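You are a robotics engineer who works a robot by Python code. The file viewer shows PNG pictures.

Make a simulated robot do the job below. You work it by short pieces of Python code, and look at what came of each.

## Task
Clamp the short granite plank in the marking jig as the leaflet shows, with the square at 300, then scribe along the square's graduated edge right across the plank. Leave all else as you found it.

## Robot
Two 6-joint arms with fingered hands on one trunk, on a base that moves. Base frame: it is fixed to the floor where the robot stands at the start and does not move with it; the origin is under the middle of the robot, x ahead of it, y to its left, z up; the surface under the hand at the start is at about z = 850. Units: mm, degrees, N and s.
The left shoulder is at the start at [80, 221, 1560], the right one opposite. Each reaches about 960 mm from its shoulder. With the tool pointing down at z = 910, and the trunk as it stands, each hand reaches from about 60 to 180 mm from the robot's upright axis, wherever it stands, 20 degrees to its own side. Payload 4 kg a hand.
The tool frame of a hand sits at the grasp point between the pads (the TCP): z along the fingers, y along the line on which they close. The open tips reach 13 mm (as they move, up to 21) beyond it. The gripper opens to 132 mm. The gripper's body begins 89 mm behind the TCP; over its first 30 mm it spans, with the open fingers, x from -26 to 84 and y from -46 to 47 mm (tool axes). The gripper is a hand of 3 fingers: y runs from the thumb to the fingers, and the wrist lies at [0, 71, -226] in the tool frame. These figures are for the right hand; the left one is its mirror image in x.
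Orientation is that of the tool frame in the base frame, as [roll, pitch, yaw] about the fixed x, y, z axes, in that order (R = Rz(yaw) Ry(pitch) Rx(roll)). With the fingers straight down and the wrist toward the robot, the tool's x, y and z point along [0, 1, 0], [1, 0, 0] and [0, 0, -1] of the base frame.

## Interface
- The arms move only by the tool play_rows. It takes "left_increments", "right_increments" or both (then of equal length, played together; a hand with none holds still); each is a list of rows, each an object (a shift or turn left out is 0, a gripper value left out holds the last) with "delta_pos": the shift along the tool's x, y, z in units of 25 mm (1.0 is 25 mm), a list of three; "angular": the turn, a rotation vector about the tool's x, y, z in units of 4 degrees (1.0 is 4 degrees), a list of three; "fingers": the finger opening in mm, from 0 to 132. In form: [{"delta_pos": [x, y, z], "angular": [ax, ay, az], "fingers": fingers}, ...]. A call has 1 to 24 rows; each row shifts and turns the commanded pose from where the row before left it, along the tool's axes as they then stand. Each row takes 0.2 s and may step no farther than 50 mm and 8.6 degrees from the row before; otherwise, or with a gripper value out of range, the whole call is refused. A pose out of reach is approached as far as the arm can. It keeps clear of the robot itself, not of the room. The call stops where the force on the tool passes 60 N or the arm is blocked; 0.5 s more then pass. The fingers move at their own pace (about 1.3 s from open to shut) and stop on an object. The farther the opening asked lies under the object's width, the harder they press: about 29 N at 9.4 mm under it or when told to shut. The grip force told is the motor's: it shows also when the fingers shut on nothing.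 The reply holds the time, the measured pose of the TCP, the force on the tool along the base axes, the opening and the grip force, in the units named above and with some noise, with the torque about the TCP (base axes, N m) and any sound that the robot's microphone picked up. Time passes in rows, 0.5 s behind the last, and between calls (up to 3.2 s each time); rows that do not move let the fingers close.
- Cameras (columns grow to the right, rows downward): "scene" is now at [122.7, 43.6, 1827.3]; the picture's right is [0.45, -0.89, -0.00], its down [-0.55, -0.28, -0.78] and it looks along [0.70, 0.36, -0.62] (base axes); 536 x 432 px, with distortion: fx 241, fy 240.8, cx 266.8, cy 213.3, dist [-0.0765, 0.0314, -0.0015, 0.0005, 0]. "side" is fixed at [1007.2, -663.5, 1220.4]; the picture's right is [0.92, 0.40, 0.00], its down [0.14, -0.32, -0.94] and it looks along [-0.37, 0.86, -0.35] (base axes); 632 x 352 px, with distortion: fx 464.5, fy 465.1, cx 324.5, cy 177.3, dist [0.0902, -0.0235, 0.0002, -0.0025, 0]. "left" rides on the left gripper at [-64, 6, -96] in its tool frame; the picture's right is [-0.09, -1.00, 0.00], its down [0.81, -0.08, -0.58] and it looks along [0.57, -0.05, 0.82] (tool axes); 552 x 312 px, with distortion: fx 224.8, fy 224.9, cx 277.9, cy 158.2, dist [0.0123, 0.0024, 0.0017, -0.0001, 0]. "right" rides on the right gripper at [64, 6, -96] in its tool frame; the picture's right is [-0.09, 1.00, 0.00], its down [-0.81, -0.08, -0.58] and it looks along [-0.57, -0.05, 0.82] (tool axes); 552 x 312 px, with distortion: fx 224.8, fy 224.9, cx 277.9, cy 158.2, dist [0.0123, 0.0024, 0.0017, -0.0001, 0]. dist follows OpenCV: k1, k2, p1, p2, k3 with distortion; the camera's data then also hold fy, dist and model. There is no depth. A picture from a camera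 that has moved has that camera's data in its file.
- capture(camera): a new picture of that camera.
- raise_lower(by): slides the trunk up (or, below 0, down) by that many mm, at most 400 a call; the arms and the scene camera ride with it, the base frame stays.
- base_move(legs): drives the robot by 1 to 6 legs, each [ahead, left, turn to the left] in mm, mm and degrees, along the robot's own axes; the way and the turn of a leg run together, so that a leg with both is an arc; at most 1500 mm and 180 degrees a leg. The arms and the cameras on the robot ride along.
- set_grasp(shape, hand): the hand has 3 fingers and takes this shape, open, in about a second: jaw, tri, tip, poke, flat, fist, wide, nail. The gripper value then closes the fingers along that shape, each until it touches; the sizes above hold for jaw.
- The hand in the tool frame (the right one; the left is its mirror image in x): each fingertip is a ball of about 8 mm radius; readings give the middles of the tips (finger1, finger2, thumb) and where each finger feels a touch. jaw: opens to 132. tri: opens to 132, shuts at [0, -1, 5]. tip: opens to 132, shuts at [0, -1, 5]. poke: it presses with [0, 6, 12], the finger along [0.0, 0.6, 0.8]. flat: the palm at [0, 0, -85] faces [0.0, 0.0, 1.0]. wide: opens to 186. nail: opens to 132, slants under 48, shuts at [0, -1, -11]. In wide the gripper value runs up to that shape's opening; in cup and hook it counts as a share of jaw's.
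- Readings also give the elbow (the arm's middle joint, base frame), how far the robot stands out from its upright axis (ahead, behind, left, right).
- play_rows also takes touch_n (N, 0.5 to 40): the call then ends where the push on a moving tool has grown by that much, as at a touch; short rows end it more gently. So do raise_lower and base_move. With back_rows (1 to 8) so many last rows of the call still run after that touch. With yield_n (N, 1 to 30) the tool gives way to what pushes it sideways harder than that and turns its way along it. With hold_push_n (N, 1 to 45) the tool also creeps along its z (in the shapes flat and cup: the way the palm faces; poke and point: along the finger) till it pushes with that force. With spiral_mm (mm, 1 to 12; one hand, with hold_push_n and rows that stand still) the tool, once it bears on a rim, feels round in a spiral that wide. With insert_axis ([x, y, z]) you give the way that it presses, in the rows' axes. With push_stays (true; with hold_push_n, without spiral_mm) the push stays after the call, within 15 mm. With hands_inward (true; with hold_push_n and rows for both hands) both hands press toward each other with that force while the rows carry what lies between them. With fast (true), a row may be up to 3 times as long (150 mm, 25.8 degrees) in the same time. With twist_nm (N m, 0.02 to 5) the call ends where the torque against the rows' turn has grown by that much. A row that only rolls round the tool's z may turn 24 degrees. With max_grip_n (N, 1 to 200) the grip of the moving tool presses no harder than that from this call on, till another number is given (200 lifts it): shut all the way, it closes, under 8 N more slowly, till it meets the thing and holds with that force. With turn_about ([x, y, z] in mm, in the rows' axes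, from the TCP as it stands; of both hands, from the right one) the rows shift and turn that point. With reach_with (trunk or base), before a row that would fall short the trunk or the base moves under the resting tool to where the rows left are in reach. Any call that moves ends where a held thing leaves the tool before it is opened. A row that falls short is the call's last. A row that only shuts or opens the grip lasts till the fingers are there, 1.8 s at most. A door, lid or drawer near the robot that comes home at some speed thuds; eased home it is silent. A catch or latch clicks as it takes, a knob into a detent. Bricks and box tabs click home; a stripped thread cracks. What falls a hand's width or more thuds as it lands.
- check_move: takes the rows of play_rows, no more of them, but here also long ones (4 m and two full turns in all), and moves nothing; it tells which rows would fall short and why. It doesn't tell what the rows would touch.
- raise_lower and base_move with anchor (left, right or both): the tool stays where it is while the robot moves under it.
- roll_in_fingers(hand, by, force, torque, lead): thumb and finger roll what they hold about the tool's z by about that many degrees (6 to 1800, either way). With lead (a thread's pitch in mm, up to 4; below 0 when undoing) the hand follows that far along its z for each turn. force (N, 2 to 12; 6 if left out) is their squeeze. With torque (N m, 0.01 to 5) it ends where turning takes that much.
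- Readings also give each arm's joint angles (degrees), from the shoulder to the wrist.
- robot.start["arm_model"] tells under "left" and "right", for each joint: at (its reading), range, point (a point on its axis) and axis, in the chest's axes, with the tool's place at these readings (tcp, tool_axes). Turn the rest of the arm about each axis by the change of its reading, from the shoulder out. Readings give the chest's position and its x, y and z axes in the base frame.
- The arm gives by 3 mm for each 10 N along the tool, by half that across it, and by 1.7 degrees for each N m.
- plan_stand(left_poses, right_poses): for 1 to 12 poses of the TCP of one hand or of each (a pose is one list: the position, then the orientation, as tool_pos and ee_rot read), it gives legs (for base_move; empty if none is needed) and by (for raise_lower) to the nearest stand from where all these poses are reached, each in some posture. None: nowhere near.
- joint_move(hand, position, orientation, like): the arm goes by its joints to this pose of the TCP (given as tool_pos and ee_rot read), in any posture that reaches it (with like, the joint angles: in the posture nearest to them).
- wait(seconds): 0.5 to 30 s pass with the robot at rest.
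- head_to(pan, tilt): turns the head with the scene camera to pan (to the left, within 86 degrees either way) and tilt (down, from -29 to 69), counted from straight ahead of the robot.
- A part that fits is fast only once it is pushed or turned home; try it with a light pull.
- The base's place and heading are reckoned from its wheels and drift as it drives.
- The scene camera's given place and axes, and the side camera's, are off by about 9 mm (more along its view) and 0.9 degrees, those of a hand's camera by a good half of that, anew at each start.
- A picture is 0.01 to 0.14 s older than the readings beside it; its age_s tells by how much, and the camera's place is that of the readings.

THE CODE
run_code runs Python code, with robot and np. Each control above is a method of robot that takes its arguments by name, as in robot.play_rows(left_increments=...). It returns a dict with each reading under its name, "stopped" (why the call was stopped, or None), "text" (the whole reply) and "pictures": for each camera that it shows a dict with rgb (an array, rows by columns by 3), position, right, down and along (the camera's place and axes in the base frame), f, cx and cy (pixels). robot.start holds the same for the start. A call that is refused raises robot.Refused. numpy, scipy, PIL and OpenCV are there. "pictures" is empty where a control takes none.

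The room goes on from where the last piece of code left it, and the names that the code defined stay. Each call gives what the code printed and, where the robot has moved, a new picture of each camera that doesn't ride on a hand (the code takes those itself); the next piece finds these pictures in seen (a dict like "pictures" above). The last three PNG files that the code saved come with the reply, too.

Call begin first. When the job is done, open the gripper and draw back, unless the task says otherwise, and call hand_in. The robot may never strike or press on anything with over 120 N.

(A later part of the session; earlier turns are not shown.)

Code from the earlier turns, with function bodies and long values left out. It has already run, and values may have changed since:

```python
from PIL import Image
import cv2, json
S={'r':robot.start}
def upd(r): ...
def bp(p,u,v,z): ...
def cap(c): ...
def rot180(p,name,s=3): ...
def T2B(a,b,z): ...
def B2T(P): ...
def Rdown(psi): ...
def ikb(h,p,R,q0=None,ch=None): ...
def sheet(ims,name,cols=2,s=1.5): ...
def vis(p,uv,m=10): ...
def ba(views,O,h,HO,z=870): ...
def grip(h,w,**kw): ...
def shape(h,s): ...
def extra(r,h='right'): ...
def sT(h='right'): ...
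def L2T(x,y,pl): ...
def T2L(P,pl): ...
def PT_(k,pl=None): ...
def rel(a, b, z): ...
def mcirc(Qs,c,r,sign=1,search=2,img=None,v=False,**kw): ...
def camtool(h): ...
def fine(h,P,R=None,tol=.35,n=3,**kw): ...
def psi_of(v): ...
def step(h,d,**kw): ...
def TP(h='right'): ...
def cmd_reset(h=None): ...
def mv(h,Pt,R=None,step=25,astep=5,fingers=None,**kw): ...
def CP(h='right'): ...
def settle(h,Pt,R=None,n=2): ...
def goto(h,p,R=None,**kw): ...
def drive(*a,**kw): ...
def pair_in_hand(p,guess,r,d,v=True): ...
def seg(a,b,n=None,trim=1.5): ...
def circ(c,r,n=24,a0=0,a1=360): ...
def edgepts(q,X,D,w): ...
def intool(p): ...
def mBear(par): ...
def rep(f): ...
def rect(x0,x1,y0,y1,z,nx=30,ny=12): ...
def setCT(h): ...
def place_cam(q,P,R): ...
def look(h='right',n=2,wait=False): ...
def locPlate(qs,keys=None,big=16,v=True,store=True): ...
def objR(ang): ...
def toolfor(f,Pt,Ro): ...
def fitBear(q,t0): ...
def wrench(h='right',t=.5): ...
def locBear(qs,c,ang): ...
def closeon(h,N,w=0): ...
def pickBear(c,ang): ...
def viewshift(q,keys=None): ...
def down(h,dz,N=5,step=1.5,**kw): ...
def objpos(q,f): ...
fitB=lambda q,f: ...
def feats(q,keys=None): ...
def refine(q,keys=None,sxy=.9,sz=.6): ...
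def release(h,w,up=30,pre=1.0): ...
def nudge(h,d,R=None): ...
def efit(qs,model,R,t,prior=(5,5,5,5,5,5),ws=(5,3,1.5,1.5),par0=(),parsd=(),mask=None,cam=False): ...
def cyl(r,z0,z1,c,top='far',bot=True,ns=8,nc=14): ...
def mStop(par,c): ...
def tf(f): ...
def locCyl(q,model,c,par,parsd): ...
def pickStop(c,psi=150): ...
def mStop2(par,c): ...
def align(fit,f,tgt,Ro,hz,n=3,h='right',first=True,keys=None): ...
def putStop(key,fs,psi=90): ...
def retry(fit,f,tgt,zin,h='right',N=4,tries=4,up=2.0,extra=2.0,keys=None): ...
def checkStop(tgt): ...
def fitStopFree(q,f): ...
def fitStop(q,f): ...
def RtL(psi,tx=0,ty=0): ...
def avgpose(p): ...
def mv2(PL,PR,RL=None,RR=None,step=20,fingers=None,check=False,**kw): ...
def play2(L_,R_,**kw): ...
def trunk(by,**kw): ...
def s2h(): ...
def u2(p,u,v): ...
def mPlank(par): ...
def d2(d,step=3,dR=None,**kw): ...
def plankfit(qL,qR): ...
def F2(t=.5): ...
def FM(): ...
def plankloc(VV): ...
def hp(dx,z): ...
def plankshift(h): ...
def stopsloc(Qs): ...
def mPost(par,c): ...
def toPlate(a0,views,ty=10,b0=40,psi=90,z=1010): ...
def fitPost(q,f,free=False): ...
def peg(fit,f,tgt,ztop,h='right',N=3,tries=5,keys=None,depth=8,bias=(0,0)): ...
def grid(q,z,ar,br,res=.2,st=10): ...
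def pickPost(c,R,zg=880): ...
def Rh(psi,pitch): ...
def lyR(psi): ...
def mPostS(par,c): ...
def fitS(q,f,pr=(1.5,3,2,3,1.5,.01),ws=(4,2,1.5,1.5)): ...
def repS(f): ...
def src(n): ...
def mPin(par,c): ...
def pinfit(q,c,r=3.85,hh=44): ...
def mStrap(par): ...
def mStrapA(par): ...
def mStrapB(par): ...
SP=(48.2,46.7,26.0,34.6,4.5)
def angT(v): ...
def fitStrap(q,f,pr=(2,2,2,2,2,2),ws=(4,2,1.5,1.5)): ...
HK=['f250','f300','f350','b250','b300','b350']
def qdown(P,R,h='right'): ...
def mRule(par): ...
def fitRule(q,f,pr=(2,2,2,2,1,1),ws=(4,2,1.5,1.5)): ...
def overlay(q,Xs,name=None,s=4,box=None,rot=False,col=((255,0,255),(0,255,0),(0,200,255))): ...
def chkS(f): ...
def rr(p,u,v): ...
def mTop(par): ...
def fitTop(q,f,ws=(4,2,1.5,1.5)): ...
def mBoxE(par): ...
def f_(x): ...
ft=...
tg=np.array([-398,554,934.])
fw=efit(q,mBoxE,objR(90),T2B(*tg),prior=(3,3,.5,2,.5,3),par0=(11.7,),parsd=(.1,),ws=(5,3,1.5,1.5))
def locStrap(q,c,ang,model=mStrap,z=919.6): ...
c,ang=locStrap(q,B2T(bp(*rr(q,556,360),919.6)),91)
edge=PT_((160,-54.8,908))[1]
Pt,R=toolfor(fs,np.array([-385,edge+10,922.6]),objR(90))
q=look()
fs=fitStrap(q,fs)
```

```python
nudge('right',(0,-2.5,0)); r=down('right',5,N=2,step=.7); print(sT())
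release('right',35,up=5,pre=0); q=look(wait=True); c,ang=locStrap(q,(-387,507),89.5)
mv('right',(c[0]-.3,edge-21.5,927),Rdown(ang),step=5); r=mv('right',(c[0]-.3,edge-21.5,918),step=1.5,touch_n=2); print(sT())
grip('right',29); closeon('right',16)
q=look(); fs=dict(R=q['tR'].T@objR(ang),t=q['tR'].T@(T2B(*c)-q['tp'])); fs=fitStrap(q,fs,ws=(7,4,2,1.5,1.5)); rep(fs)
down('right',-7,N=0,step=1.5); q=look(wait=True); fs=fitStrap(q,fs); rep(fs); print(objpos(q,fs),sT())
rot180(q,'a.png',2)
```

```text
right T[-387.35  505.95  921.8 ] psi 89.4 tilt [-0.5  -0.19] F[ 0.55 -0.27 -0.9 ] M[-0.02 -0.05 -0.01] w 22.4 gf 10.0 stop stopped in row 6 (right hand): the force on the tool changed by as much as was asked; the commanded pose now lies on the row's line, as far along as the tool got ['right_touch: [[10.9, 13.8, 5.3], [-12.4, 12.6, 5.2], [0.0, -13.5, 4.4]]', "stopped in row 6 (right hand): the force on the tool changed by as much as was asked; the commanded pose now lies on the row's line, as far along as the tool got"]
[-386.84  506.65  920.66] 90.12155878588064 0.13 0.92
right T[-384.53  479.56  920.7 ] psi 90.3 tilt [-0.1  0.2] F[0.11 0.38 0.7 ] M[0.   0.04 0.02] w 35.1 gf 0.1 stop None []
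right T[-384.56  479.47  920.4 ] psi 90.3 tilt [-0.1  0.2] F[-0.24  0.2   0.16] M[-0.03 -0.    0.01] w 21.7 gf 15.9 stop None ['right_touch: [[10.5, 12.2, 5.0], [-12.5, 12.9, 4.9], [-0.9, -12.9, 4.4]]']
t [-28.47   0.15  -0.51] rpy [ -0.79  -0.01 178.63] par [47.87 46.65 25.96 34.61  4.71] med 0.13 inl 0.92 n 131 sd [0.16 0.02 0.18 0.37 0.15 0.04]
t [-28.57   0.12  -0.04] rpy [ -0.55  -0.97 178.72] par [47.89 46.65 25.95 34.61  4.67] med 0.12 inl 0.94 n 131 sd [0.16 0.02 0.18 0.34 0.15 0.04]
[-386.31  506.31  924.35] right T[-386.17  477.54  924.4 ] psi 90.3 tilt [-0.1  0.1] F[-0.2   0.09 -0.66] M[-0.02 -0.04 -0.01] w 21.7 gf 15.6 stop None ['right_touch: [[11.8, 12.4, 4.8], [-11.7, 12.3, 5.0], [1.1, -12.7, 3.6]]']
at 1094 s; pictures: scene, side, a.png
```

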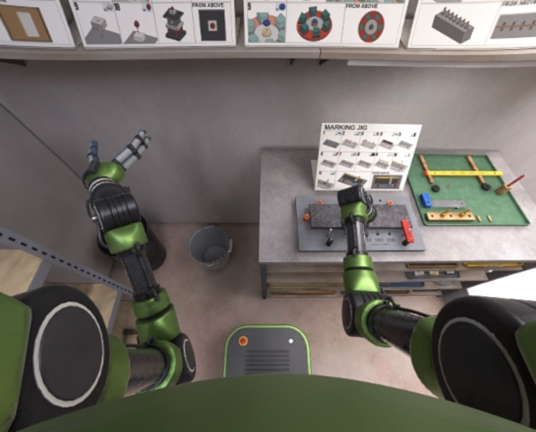

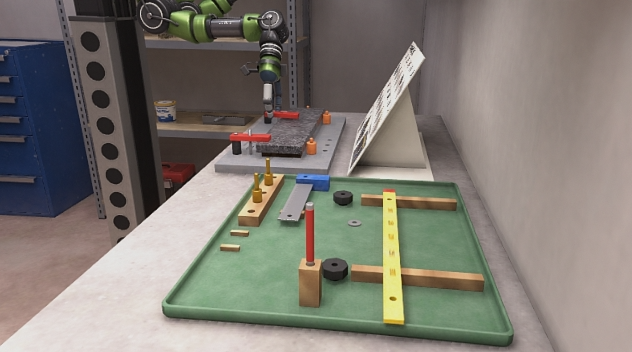

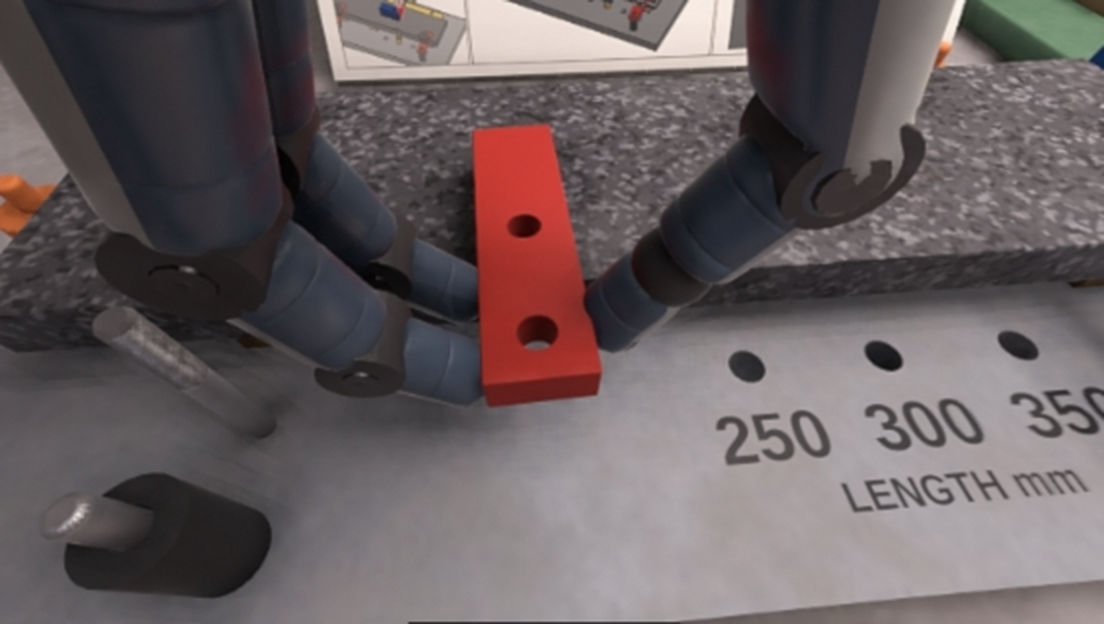

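```python
down('right',-32,N=0,step=6); q=look(wait=True); fs=fitStrap(q,fs); rep(fs)
mv('right',(-420,470,958),step=6); q2=look(wait=True)
locPlate([q,q2],keys=HK+['sL','qL'],big=0)
tg=PT_((70,-78,919.6)); Ro=objR(90+S['pl'][2]); print(tg)
Pt,R=toolfor(fs,tg,Ro); mv('right',Pt+[0,0,36],R,step=6)
fs,q=align(fitStrap,fs,tg,Ro,31,n=3,keys=HK); rep(fs); print(sT())
q=look(); q,ks=refine(q,HK); fs=fitStrap(q,fs); print(objpos(q,fs)-tg,ks)
mPo=lambda par,c:cyl(par[0],0,par[1],c,None,True,ns=14,nc=14)
pp=locCyl(q,mPo,PT_((70,-112.6,872)),(10.97,36.),(.05,.01)); print(PT_((70,-112.6,872)))
pp2=locCyl(q2,mPo,PT_((70,-112.6,872)),(10.97,36.),(.05,.01))
overlay(q,[pp['X'],fs['X']@q['tR'].T+q['tp']],'b.png',s=4,rot=True); rot180(q,'a.png',2)
```

```text
t [-29.06   0.13   0.13] rpy [  0.08   0.22 178.58] par [48.44 46.57 25.99 34.6   4.63] med 0.13 inl 0.94 n 131 sd [0.17 0.03 0.18 0.37 0.16 0.05]
 view 0 ['f250', 'f300', 'f350', 'qL'] mean [-0.57  0.56] sd [0.39 0.05]
 view 1 ['f250', 'f300', 'f350', 'qL'] mean [ 0.46 -0.56] sd [0.22 0.05]
plate [-542.3   554.65    0.02] change [ 0.51  0.86 -0.07]
[-472.27  476.67  919.6 ]
  err [-0.56 -0.68 30.48] ang [-1.2  -1.63 -0.15] ['f250', 'f300']
  err [ 0.48  0.05 30.51] ang [ 0.01  0.29 -0.18] ['f250', 'f300']
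  err [-0.6  -0.66 31.17] ang [-0.04  0.26 -0.16] ['f250', 'f300']
t [-28.61  -0.04   0.13] rpy [ -1.1   -1.03 178.98] par [47.94 46.65 25.95 34.61  4.66] med 0.14 inl 0.92 n 131 sd [0.16 0.02 0.18 0.38 0.15 0.04]
right T[-471.07  447.62  950.1 ] psi 88.8 tilt [-1.48  1.03] F[0.  0.  0.3] M[-0.03  0.03  0.03] w 21.3 gf 16.2 stop None ['right_touch: [[10.8, 11.1, 5.0], [-11.7, 12.7, 4.8], [0.3, -13.6, 4.1]]']
[ 1.05 -0.84 30.54] ['f250', 'f300']
cyl [-472.73  442.3   871.96] [10.95 36.  ] 0.12 0.95
[-472.26  442.07  872.  ]
cyl [-473.32  442.73  871.95] [10.95 36.  ] 0.11 1.0
at 1103 s; pictures: scene, side, b.png, a.png
```

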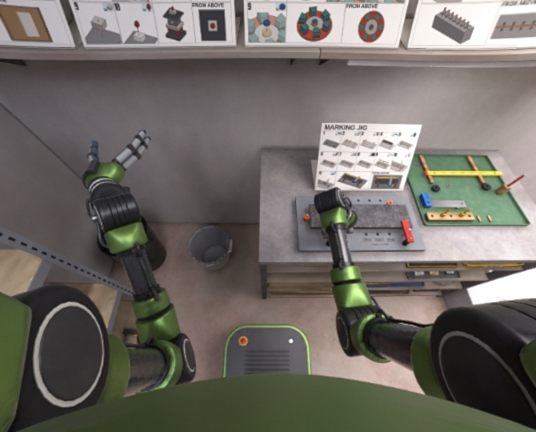

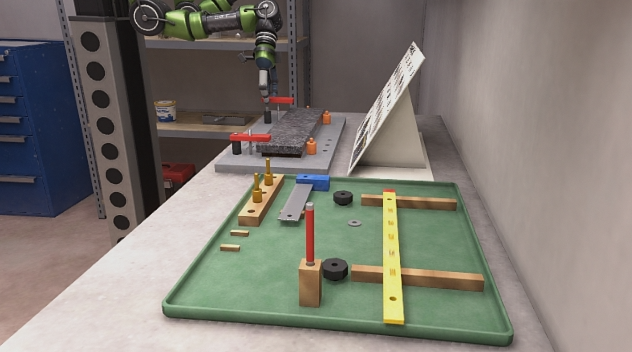

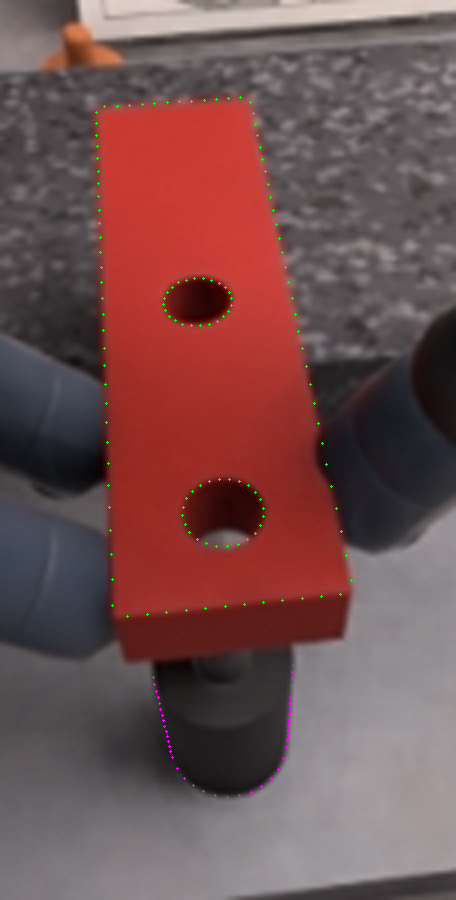

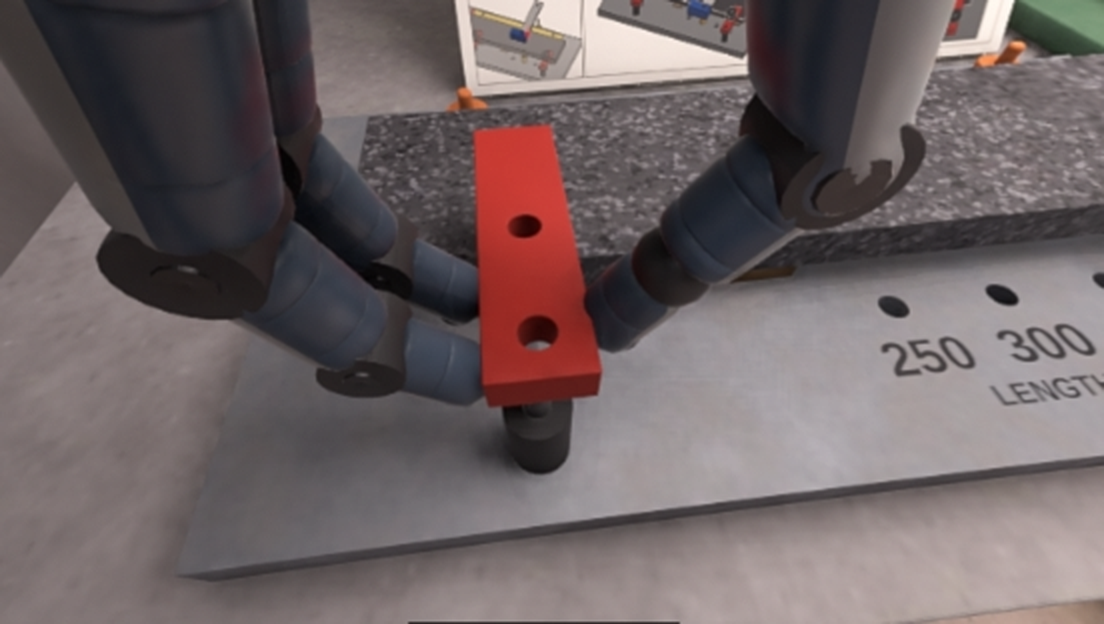

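```python
def errS():
    global fs
    q=look(); q,ks=refine(q,HK); fs=fitStrap(q,fs); e=objpos(q,fs)-tg; print('err',e,sT()[:130]); return e,q
for i in range(3):
    e,q=errS()
    if np.linalg.norm(e[:2])<.6: break
    nudge('right',(-e[0]*.7,-e[1]*.7,0))
r=down('right',12,N=2.5,step=1); e,q=errS()
if not r['stopped']:
    r=down('right',22,N=3,step=1); e,q=errS()
rot180(q,'a.png',2)
```

```text
err [ 1.07 -0.85 30.56] right T[-471.07  447.62  950.1 ] psi 88.8 tilt [-1.48  1.03] F[0.  0.  0.3] M[-0.03  0.03  0.03] w 21.3 gf 16.2 stop None ['right_
err [ 0.3   0.65 30.93] right T[-472.4   448.75  950.3 ] psi 88.7 tilt [-1.38  1.03] F[ 0.3 -0.4 -0.6] M[-0.03 -0.    0.  ] w 21.3 gf 15.7 stop None ['rig
err [ 0.26  0.44 31.26] right T[-472.33  448.62  950.6 ] psi 88.7 tilt [-1.38  1.03] F[-1.07 -0.1  -0.7 ] M[-0.02 -0.01 -0.04] w 21.3 gf 15.7 stop None ['
err [-0.1   0.51 18.42] right T[-473.48  447.92  937.1 ] psi 88.7 tilt [-1.38  1.03] F[-0.01  0.32 -0.5 ] M[-0.01  0.    0.  ] w 21.4 gf 16.3 stop None ['
err [-0.59  0.97  0.01] right T[-473.28  448.59  918.8 ] psi 88.7 tilt [-1.38  1.03] F[ 0.94  0.35 -0.7 ] M[-0.01 -0.02  0.  ] w 21.4 gf 15.6 stop stopped
at 1112 s; pictures: scene, side, a.png
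```

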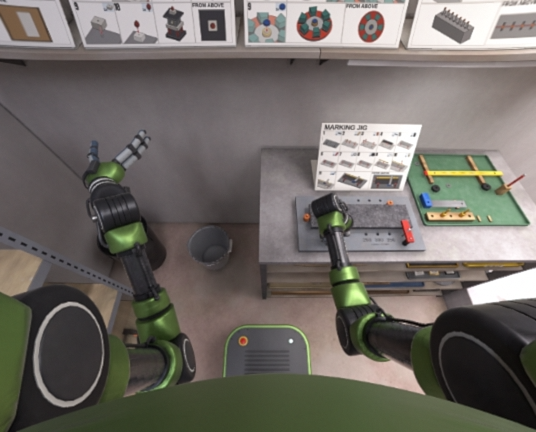

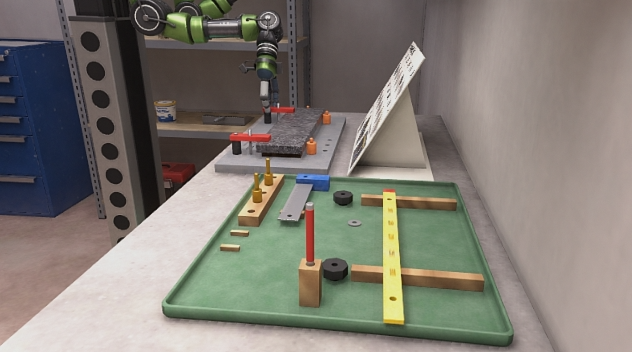

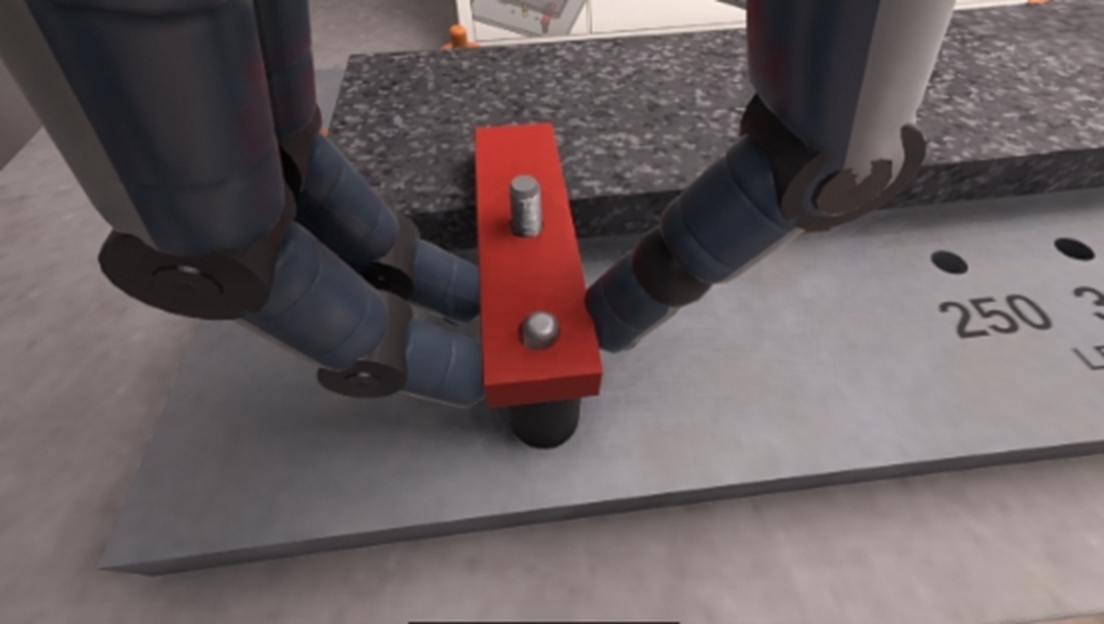

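```python
release('right',42,up=40,pre=0); q=look(wait=True); rot180(q,'a.png',2)
mv('right',(-420,480,1010),Rdown(92),step=20)
r=shape('right','nail'); print(r['right_fingertips'],r['right_grip_width'])
ims=[]
for w in (60,47,36,24,10):
    r=grip('right',w,max_grip_n=10); r=grip('right',w); print(w,r['right_fingertips'],r['right_grip_width']); qq=look(); ims.append(qq['rgb'][::-1,::-1].copy())
ims.append(cv2.resize(cap('side')['rgb'][20:124,200:384],(552,312),interpolation=cv2.INTER_CUBIC))
sheet(ims,'b.png',2,1.4)
```

```text
[[12.6, 71.9, 6.0], [-11.8, 73.4, 5.6], [-0.5, -74.3, 5.0]] 131.5
60 [[11.7, 37.8, -1.8], [-11.2, 36.8, -2.6], [0.4, -39.6, -4.1]] 60.2
47 [[12.6, 30.8, -11.1], [-12.1, 30.4, -11.3], [-0.4, -31.2, -12.2]] 46.2
36 [[12.2, 26.6, -11.3], [-11.5, 25.6, -11.0], [0.3, -27.4, -11.9]] 36.1
24 [[10.7, 20.1, -11.6], [-12.5, 19.5, -9.8], [0.2, -21.3, -12.2]] 24.4
10 [[11.6, 12.7, -11.1], [-11.6, 12.8, -10.3], [-0.4, -13.9, -12.3]] 9.9
at 1126 s; pictures: scene, side, a.png, b.png
```

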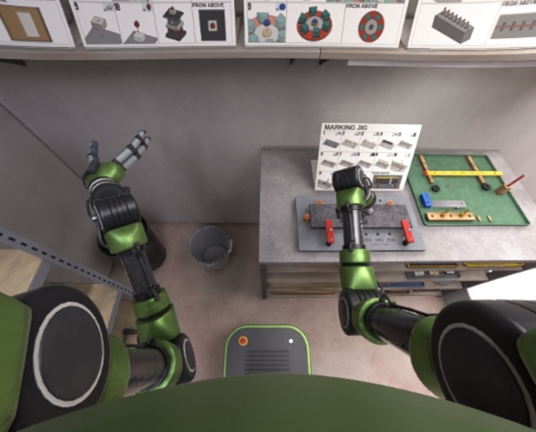

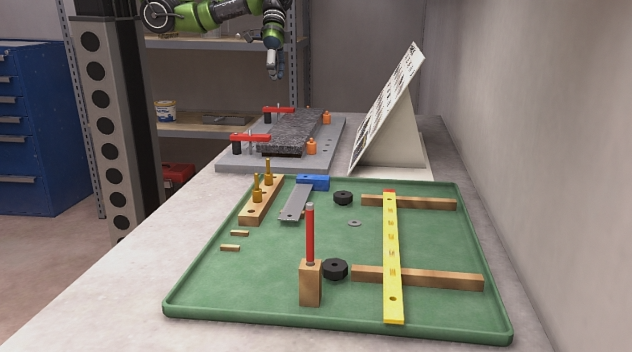

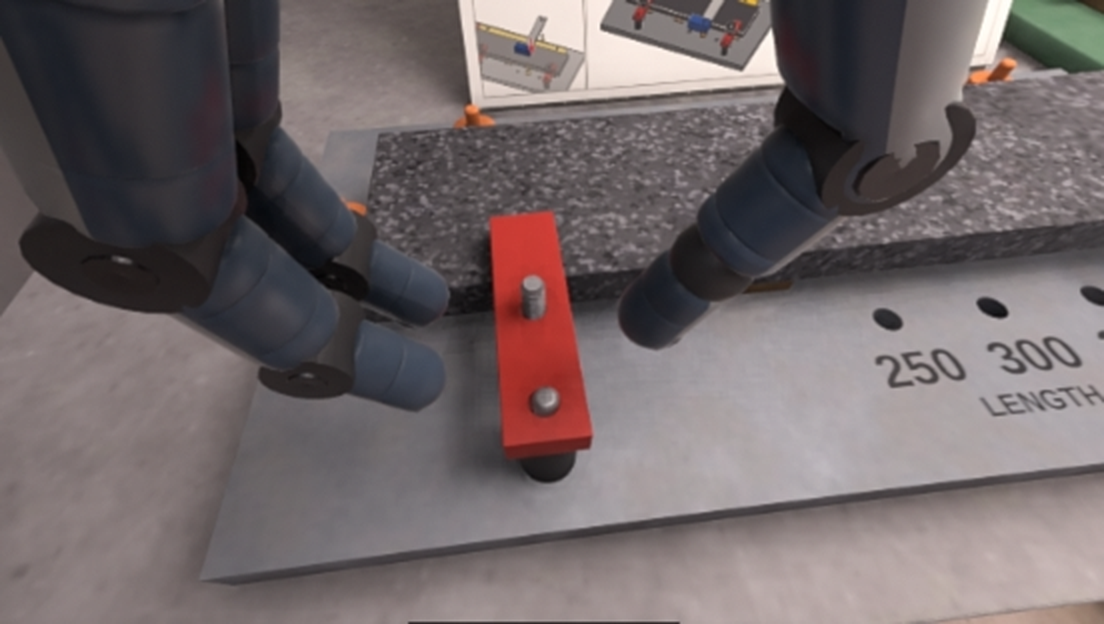

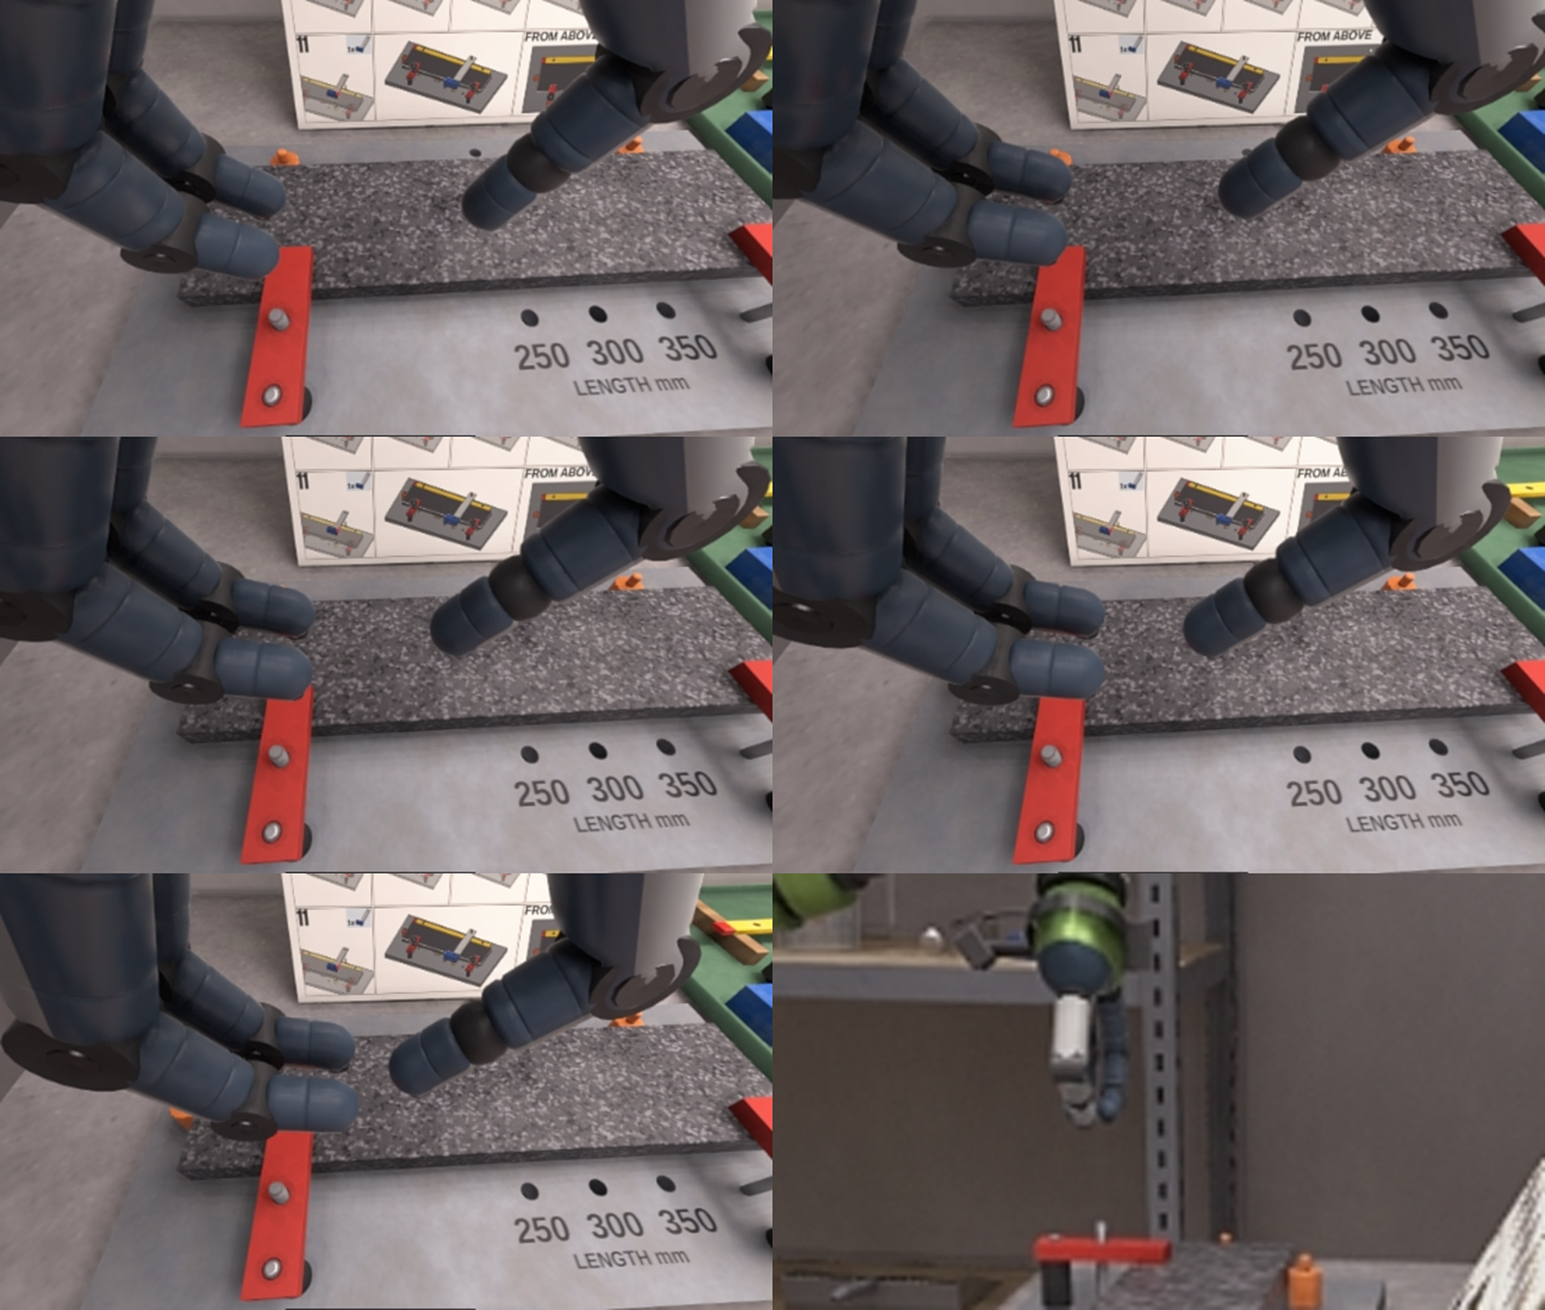

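```python
grip('right',36)
goto('right',rel(300,530,1020),Rdown(95),zmin=960)
drive(-130,52)
goto('right',T2B(170,690,990),Rdown(95),zmin=955)
trunk(1430-S['r']['chest position'][2],anchor='right')
print(ikb('right',T2B(175,750,855),Rdown(88)))
goto('right',T2B(175,760,925),Rdown(88),zmin=900); q=look(n=3,wait=True); print(sT())
rot180(q,'a.png',2); Image.fromarray(grid(q,858,(60,260),(680,840),.25)).save('b.png')
```

```text
base [-132.6   51.5    0. ] None []
trunk 1429.7 None []
(array([  1.17,  45.85,   0.  ,  30.74, -40.68, -80.28, -80.82]), 16.743711374471474)
right T[175.14 759.22 923.7 ] psi 87.8 tilt [-0.3   0.01] F[-0.1   0.4   0.01] M[-0.01  0.    0.  ] w 35.7 gf 0.1 stop None []
at 1137 s; pictures: scene, side, a.png, b.png
```

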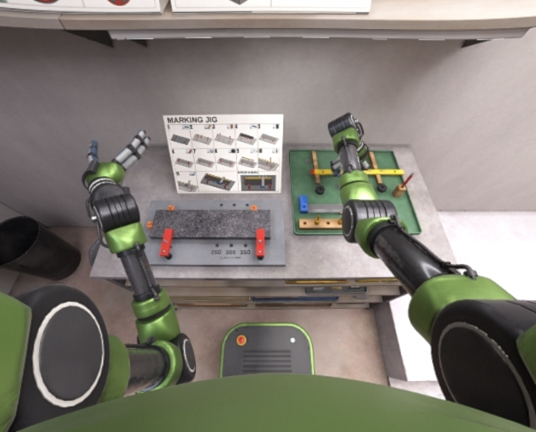

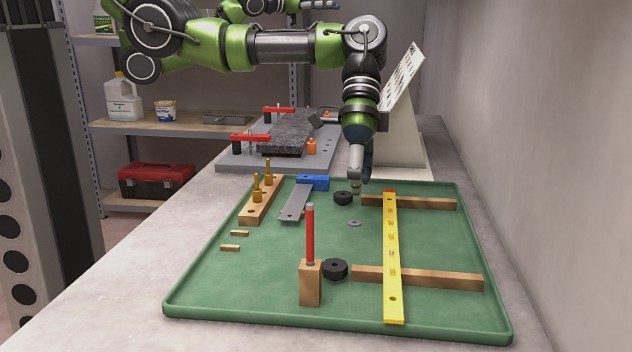

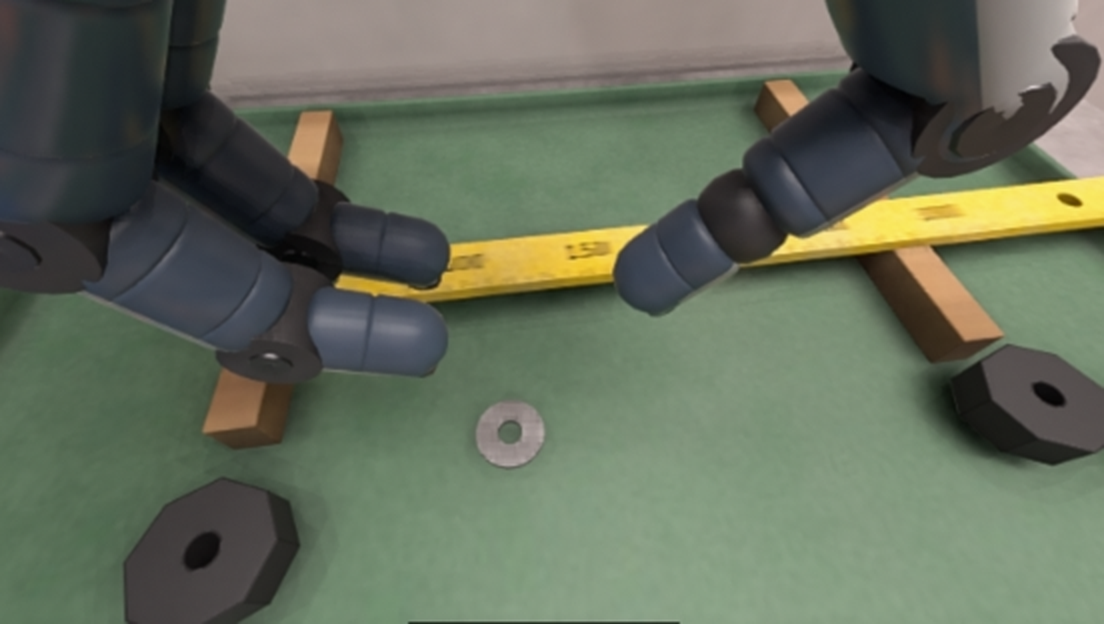

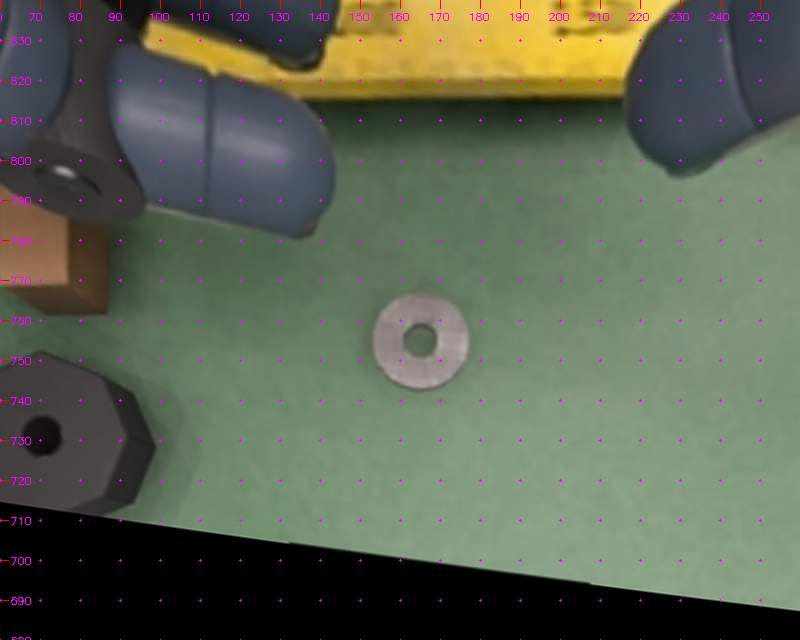

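```python
def mWash(par): return [circ((0,0,0),par[0],40),circ((0,0,0),par[1],20)]
WP=(12,4.3)
def locW(q,c,z=858):
    f=efit(q,mWash,objR(0),T2B(c[0],c[1],z),prior=(3,3,.5,.1,.1,.01),par0=WP,parsd=(.3,.3),ws=(5,3,1.5,1.5)); print('washer',tf(f),f['par'],round(f['med'],2),round(f['inl'],2)); return tf(f)
c=locW(q,(165,755))
grip('right',34)
mv('right',(c[0],c[1],880),Rdown(80),step=12,touch_n=3); q=look(wait=True); c=locW(q,c); print(q['tR'].T@(T2B(*c)-q['tp']))
r=mv('right',(c[0],c[1],862),step=2.5,touch_n=2); q=look(); c=locW(q,c); print(q['tR'].T@(T2B(*c)-q['tp']),sT())
rot180(q,'a.png',2)
```

```text
washer [165.04 755.   857.98] [11.9   4.31] 0.1 0.98
washer [165.29 755.61 858.02] [12.03  4.3 ] 0.06 1.0
[-0.52  0.29 23.45]
washer [165.44 755.94 858.02] [12.05  4.29] 0.12 1.0
[1.73 0.27 4.37] right T[165.34 757.12 862.4 ] psi 80.1 tilt [-0.13 -0.18] F[-0.45  0.24  0.3 ] M[ 0.04  0.04 -0.02] w 34.3 gf 0.1 stop None []
at 1143 s; pictures: scene, side, a.png
```

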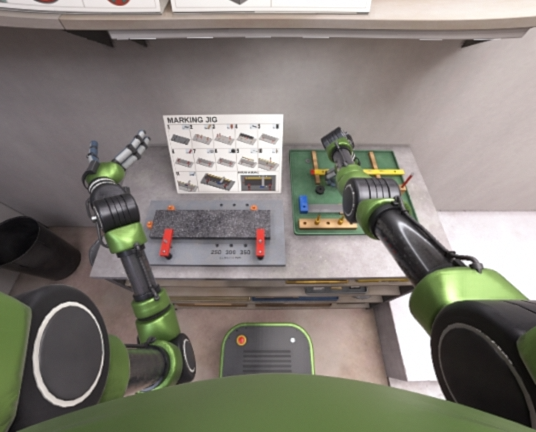

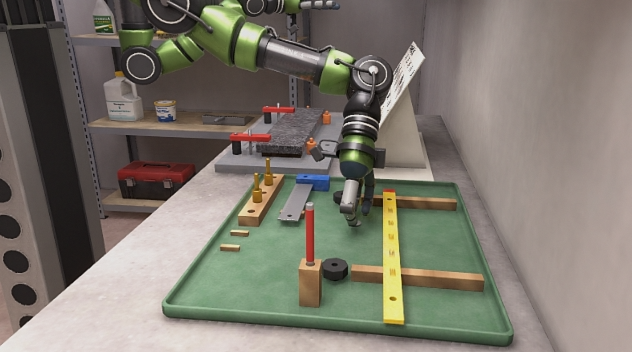

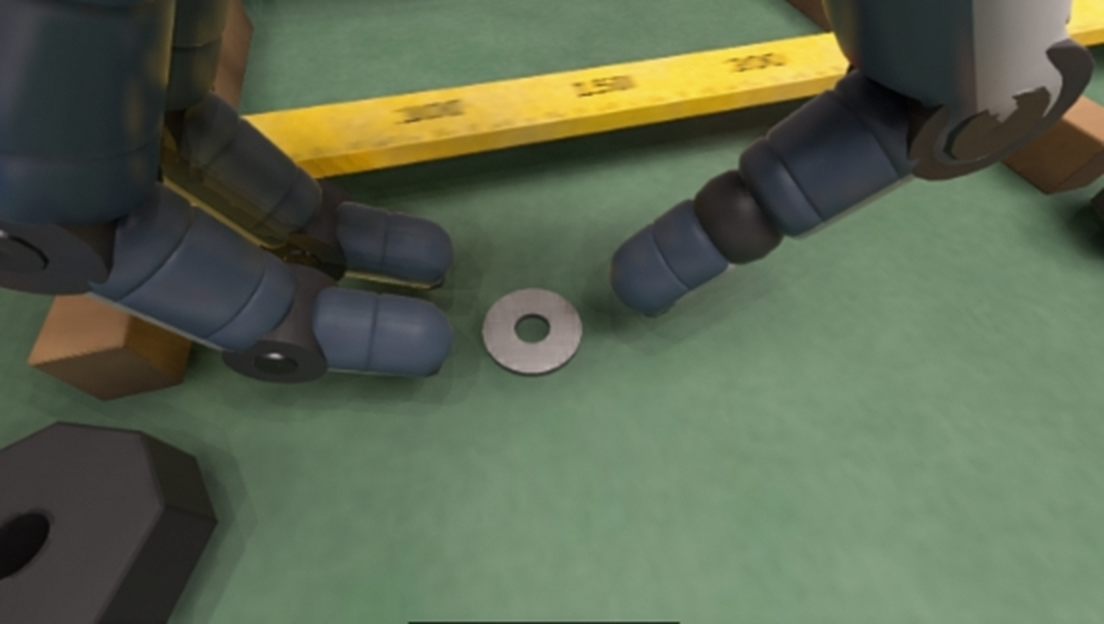

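```python
nudge('right',(0,-1.4,0))
r=upd(robot.play_rows(right_increments=[{}]*10,hold_push_n=3)); print(sT())
q0=look(); c=locW(q0,c); print(q0['tR'].T@(T2B(*c)-q0['tp']))
r=upd(robot.play_rows(right_increments=[{'fingers':0.}]+[{}]*5,hold_push_n=3,max_grip_n=5)); cmd_reset('right'); print(sT(),S['r']['right_fingertips'])
q1=look()
down('right',-16,N=0,step=8); q=look(wait=True); print(sT(),S['r']['right_fingertips'])
def crop(q,s=5,box=(215,110,355,210)): return cv2.resize(q['rgb'][box[1]:box[3],box[0]:box[2]],None,fx=s,fy=s,interpolation=cv2.INTER_CUBIC)[::-1,::-1]
sheet([crop(q0),crop(q1),crop(q)],'a.png',2,1)
```

```text
right T[166.82 754.7  855.2 ] psi 80.1 tilt [-0.02 -0.1 ] F[0.25 0.23 0.61] M[-0.02 -0.09  0.  ] w 34.3 gf 0.0 stop None ['right_touch: [-, -, [0.2, -25.1, -2.1]]']
washer [165.5  755.08 858.02] [12.09  4.31] 0.06 1.0
[ 0.14  0.71 -3.43]
right T[165.85 756.03 854.7 ] psi 80.1 tilt [-0.12 -0.08] F[0.01 0.06 3.35] M[-0.01 -0.01 -0.01] w 10.2 gf 5.0 stop None ['right_touch: [[7.3, 7.7, -2.2], [-7.0, 8.3, -3.3], [-1.8, -11.7, -2.7]]'] [[11.7, 12.7, -9.6], [-12.0, 12.8, -9.7], [0.2, -14.0, -12.5]]
right T[164.98 753.78 869.9 ] psi 80.1 tilt [-0.13 -0.18] F[ 0.14  0.11 -0.06] M[ 0.01 -0.    0.01] w 9.7 gf 5.2 stop None ['right_touch: [[6.3, 8.0, -3.7], [-6.9, 6.8, -3.7], [-1.9, -12.5, -2.4]]'] [[11.7, 12.7, -9.6], [-12.0, 12.8, -9.7], [0.2, -14.6, -12.2]]
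at 1150 s; pictures: scene, side, a.png
```

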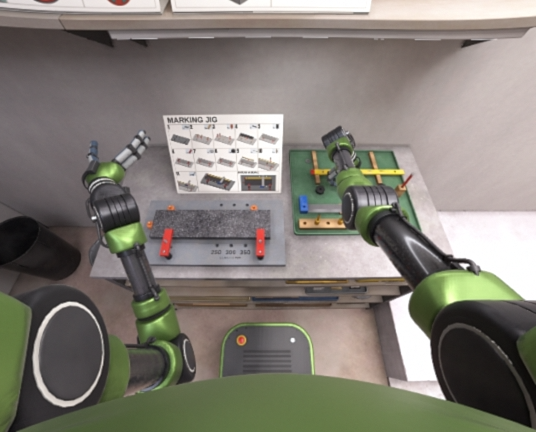

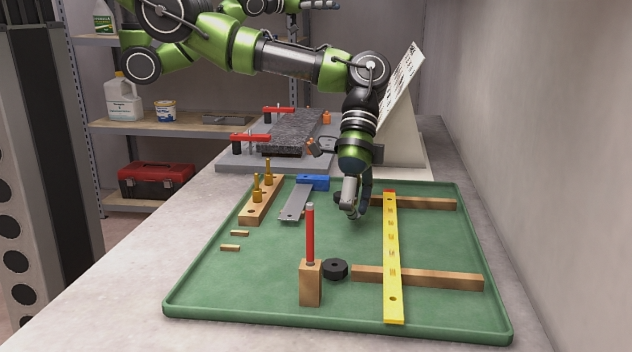

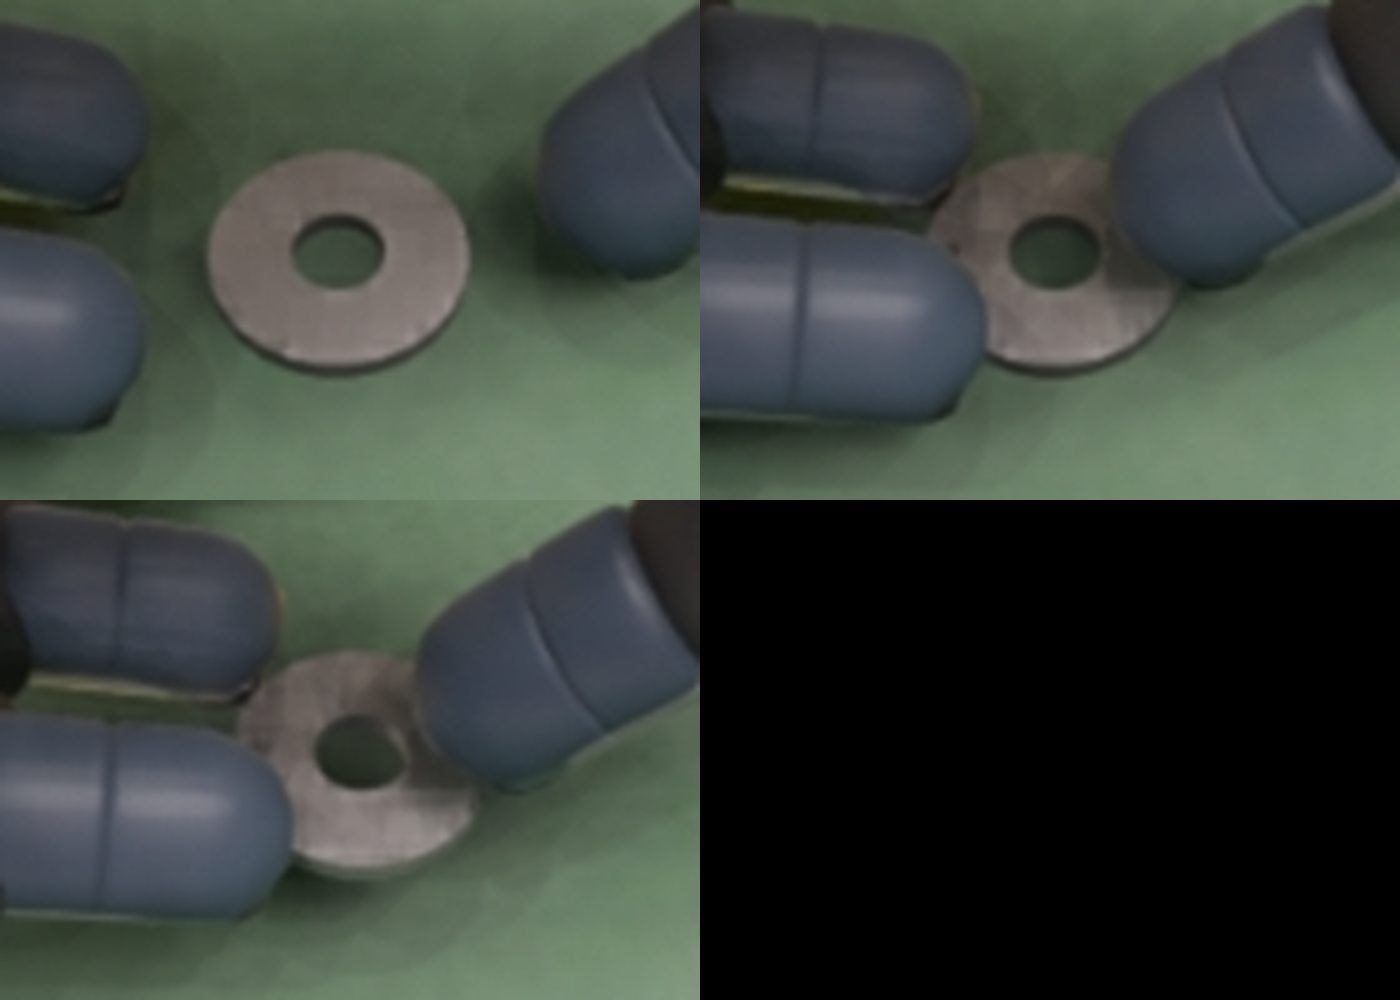

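```python
WP=(12.05,4.3)
# in-hand washer model in the tool frame (x toward the camera); only arcs not hidden by the fingers
def mWashH(par): return [circ((0,0,0),par[1],28),circ((0,0,0),par[0],8,-40,10),circ((0,0,0),par[0],10,130,200)]
def fitW(q,f,ws=(3,1.5,1.5)):
    return efit(intool(q),mWashH,f['R'],f['t'],prior=(2,2,.6,2,2,.01),par0=WP,parsd=(.05,.05),ws=ws)
fw=dict(R=np.eye(3),t=np.array([0,-.5,-3.8]))
for i in range(3):
    q=look(); fw=fitW(q,fw); print(fw['t'],fw['x'][3:],fw['med'],fw['inl'],sT()[95:]); upd(robot.wait(seconds=2.5))
overlay(intool(q),fw['X'],'a.png',s=8,rot=True)
```

```text
[ 0.85 -1.37 -4.03] [-1.85 -0.57  0.  ] 0.028502650154177557 0.9555555555555556 .01] w 9.7 gf 5.2 stop None ['right_touch: [[6.3, 8.0, -3.7], [-6.9, 6.8, -3.7], [-1.9, -12.5, -2.4]]']
[ 0.95 -1.3  -4.2 ] [-0.2   0.05 -0.  ] 0.0631801960129405 0.9565217391304348 ] w 10.0 gf 4.9 stop None ['right_touch: [[7.3, 8.2, -3.0], [-6.9, 8.2, -2.5], [-1.6, -13.3, -2.1]]']
[ 1.03 -1.14 -4.38] [ 2.02 -0.83  0.  ] 0.10659798758494866 0.9111111111111111 .02] w 10.4 gf 5.2 stop None ['right_touch: [[7.0, 8.2, -2.8], [-6.8, 7.7, -2.3], [-2.4, -12.7, -2.5]]']
at 1157 s; pictures: scene, side, a.png
```

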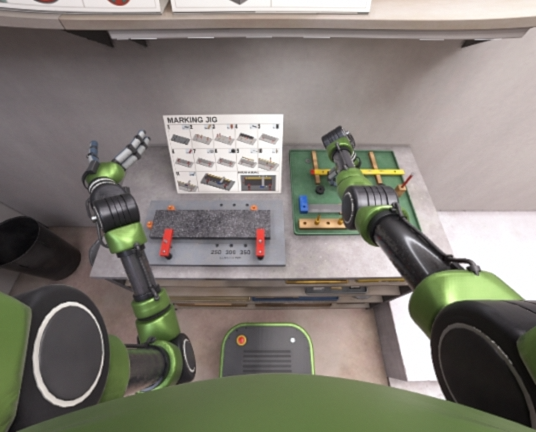

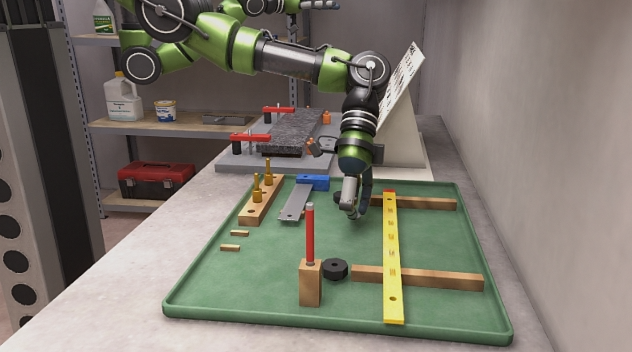

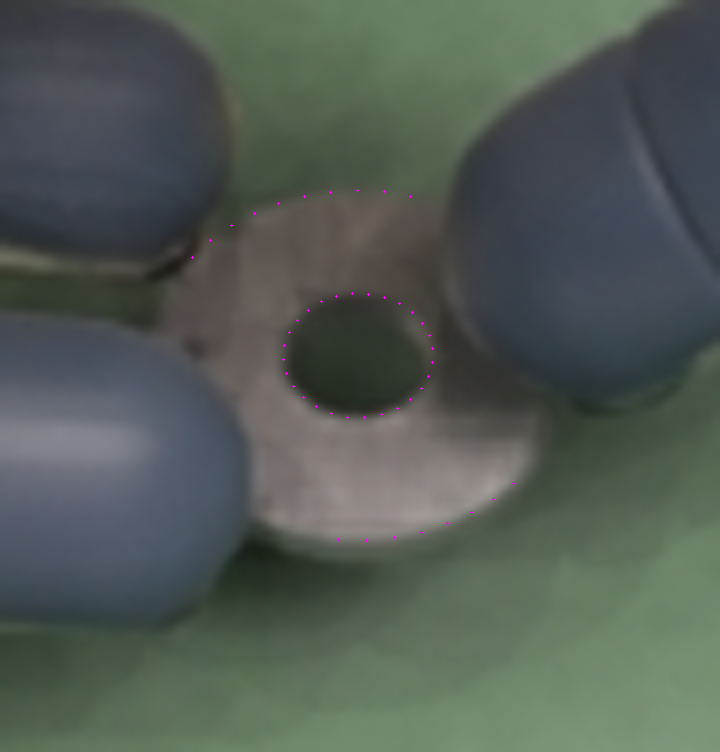

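```python
FW0=dict(R=np.eye(3),t=np.array([0.5,-1,-3.6]))
def fitW(q,f=None,ws=(3,1.5,1.5)):
    f=efit(intool(q),mWashH,np.eye(3),FW0['t'],prior=(2,2,.08,.3,.3,.01),par0=WP,parsd=(.1,.1),ws=ws); return f
def chkW():
    q=look(); f=fitW(q); print('W',f['t'],round(f['med'],2),round(f['inl'],2),'w',S['r']['right_grip_width'],'T',TP())
    if not 7<S['r']['right_grip_width']<13: raise Exception('grip')
    return f,q
chkW()
mv('right',(165,720,950),Rdown(90),step=10); chkW()
goto('right',rel(290,560,965),Rdown(92),zmin=930); chkW()
trunk(1530-S['r']['chest position'][2],anchor='right'); chkW()
drive(-450,-50); chkW()
qs=[]
for a,b in [(-235,500),(-185,480)]:
    mv('right',(a,b,962),Rdown(90),step=10); qs.append(look(wait=True))
S['free']=HK+['sL','sR']
locPlate(qs); fw,q=chkW(); rot180(q,'a.png',2)
```

```text
W [ 0.49 -1.33 -3.61] 0.09 0.95 w 10.3 T [165.01 753.88 869.9 ]
W [ 0.51 -1.34 -3.61] 0.14 0.88 w 10.1 T [164.27 716.87 949.3 ]
W [ 0.52 -0.99 -3.59] 0.09 0.93 w 10.0 T [159.44 613.27 960.8 ]
trunk 1529.6 None ['right_touch: [[6.8, 7.5, -3.8], [-6.6, 7.2, -3.1], [-3.1, -12.8, -1.6]]']
W [ 0.53 -0.98 -3.6 ] 0.1 0.93 w 9.8 T [159.15 613.67 961.  ]
base [-451.4  -46.4    0.3] None []
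W [ 0.51 -0.99 -3.61] 0.12 0.83 w 9.8 T [-163.21  513.4   963.1 ]
 view 0 ['f250', 'f300', 'f350', 'sR'] mean [-0.48  0.23] sd [0.06 0.06]
 view 1 ['f250', 'f300', 'f350', 'sR'] mean [ 0.48 -0.23] sd [0.03 0.07]
plate [-543.39  556.97    0.02] change [-1.09  2.32  0.  ]
W [ 0.33 -1.37 -3.6 ] 0.14 0.78 w 10.2 T [-185.16  480.48  959.5 ]
at 1171 s; pictures: scene, side, a.png
```

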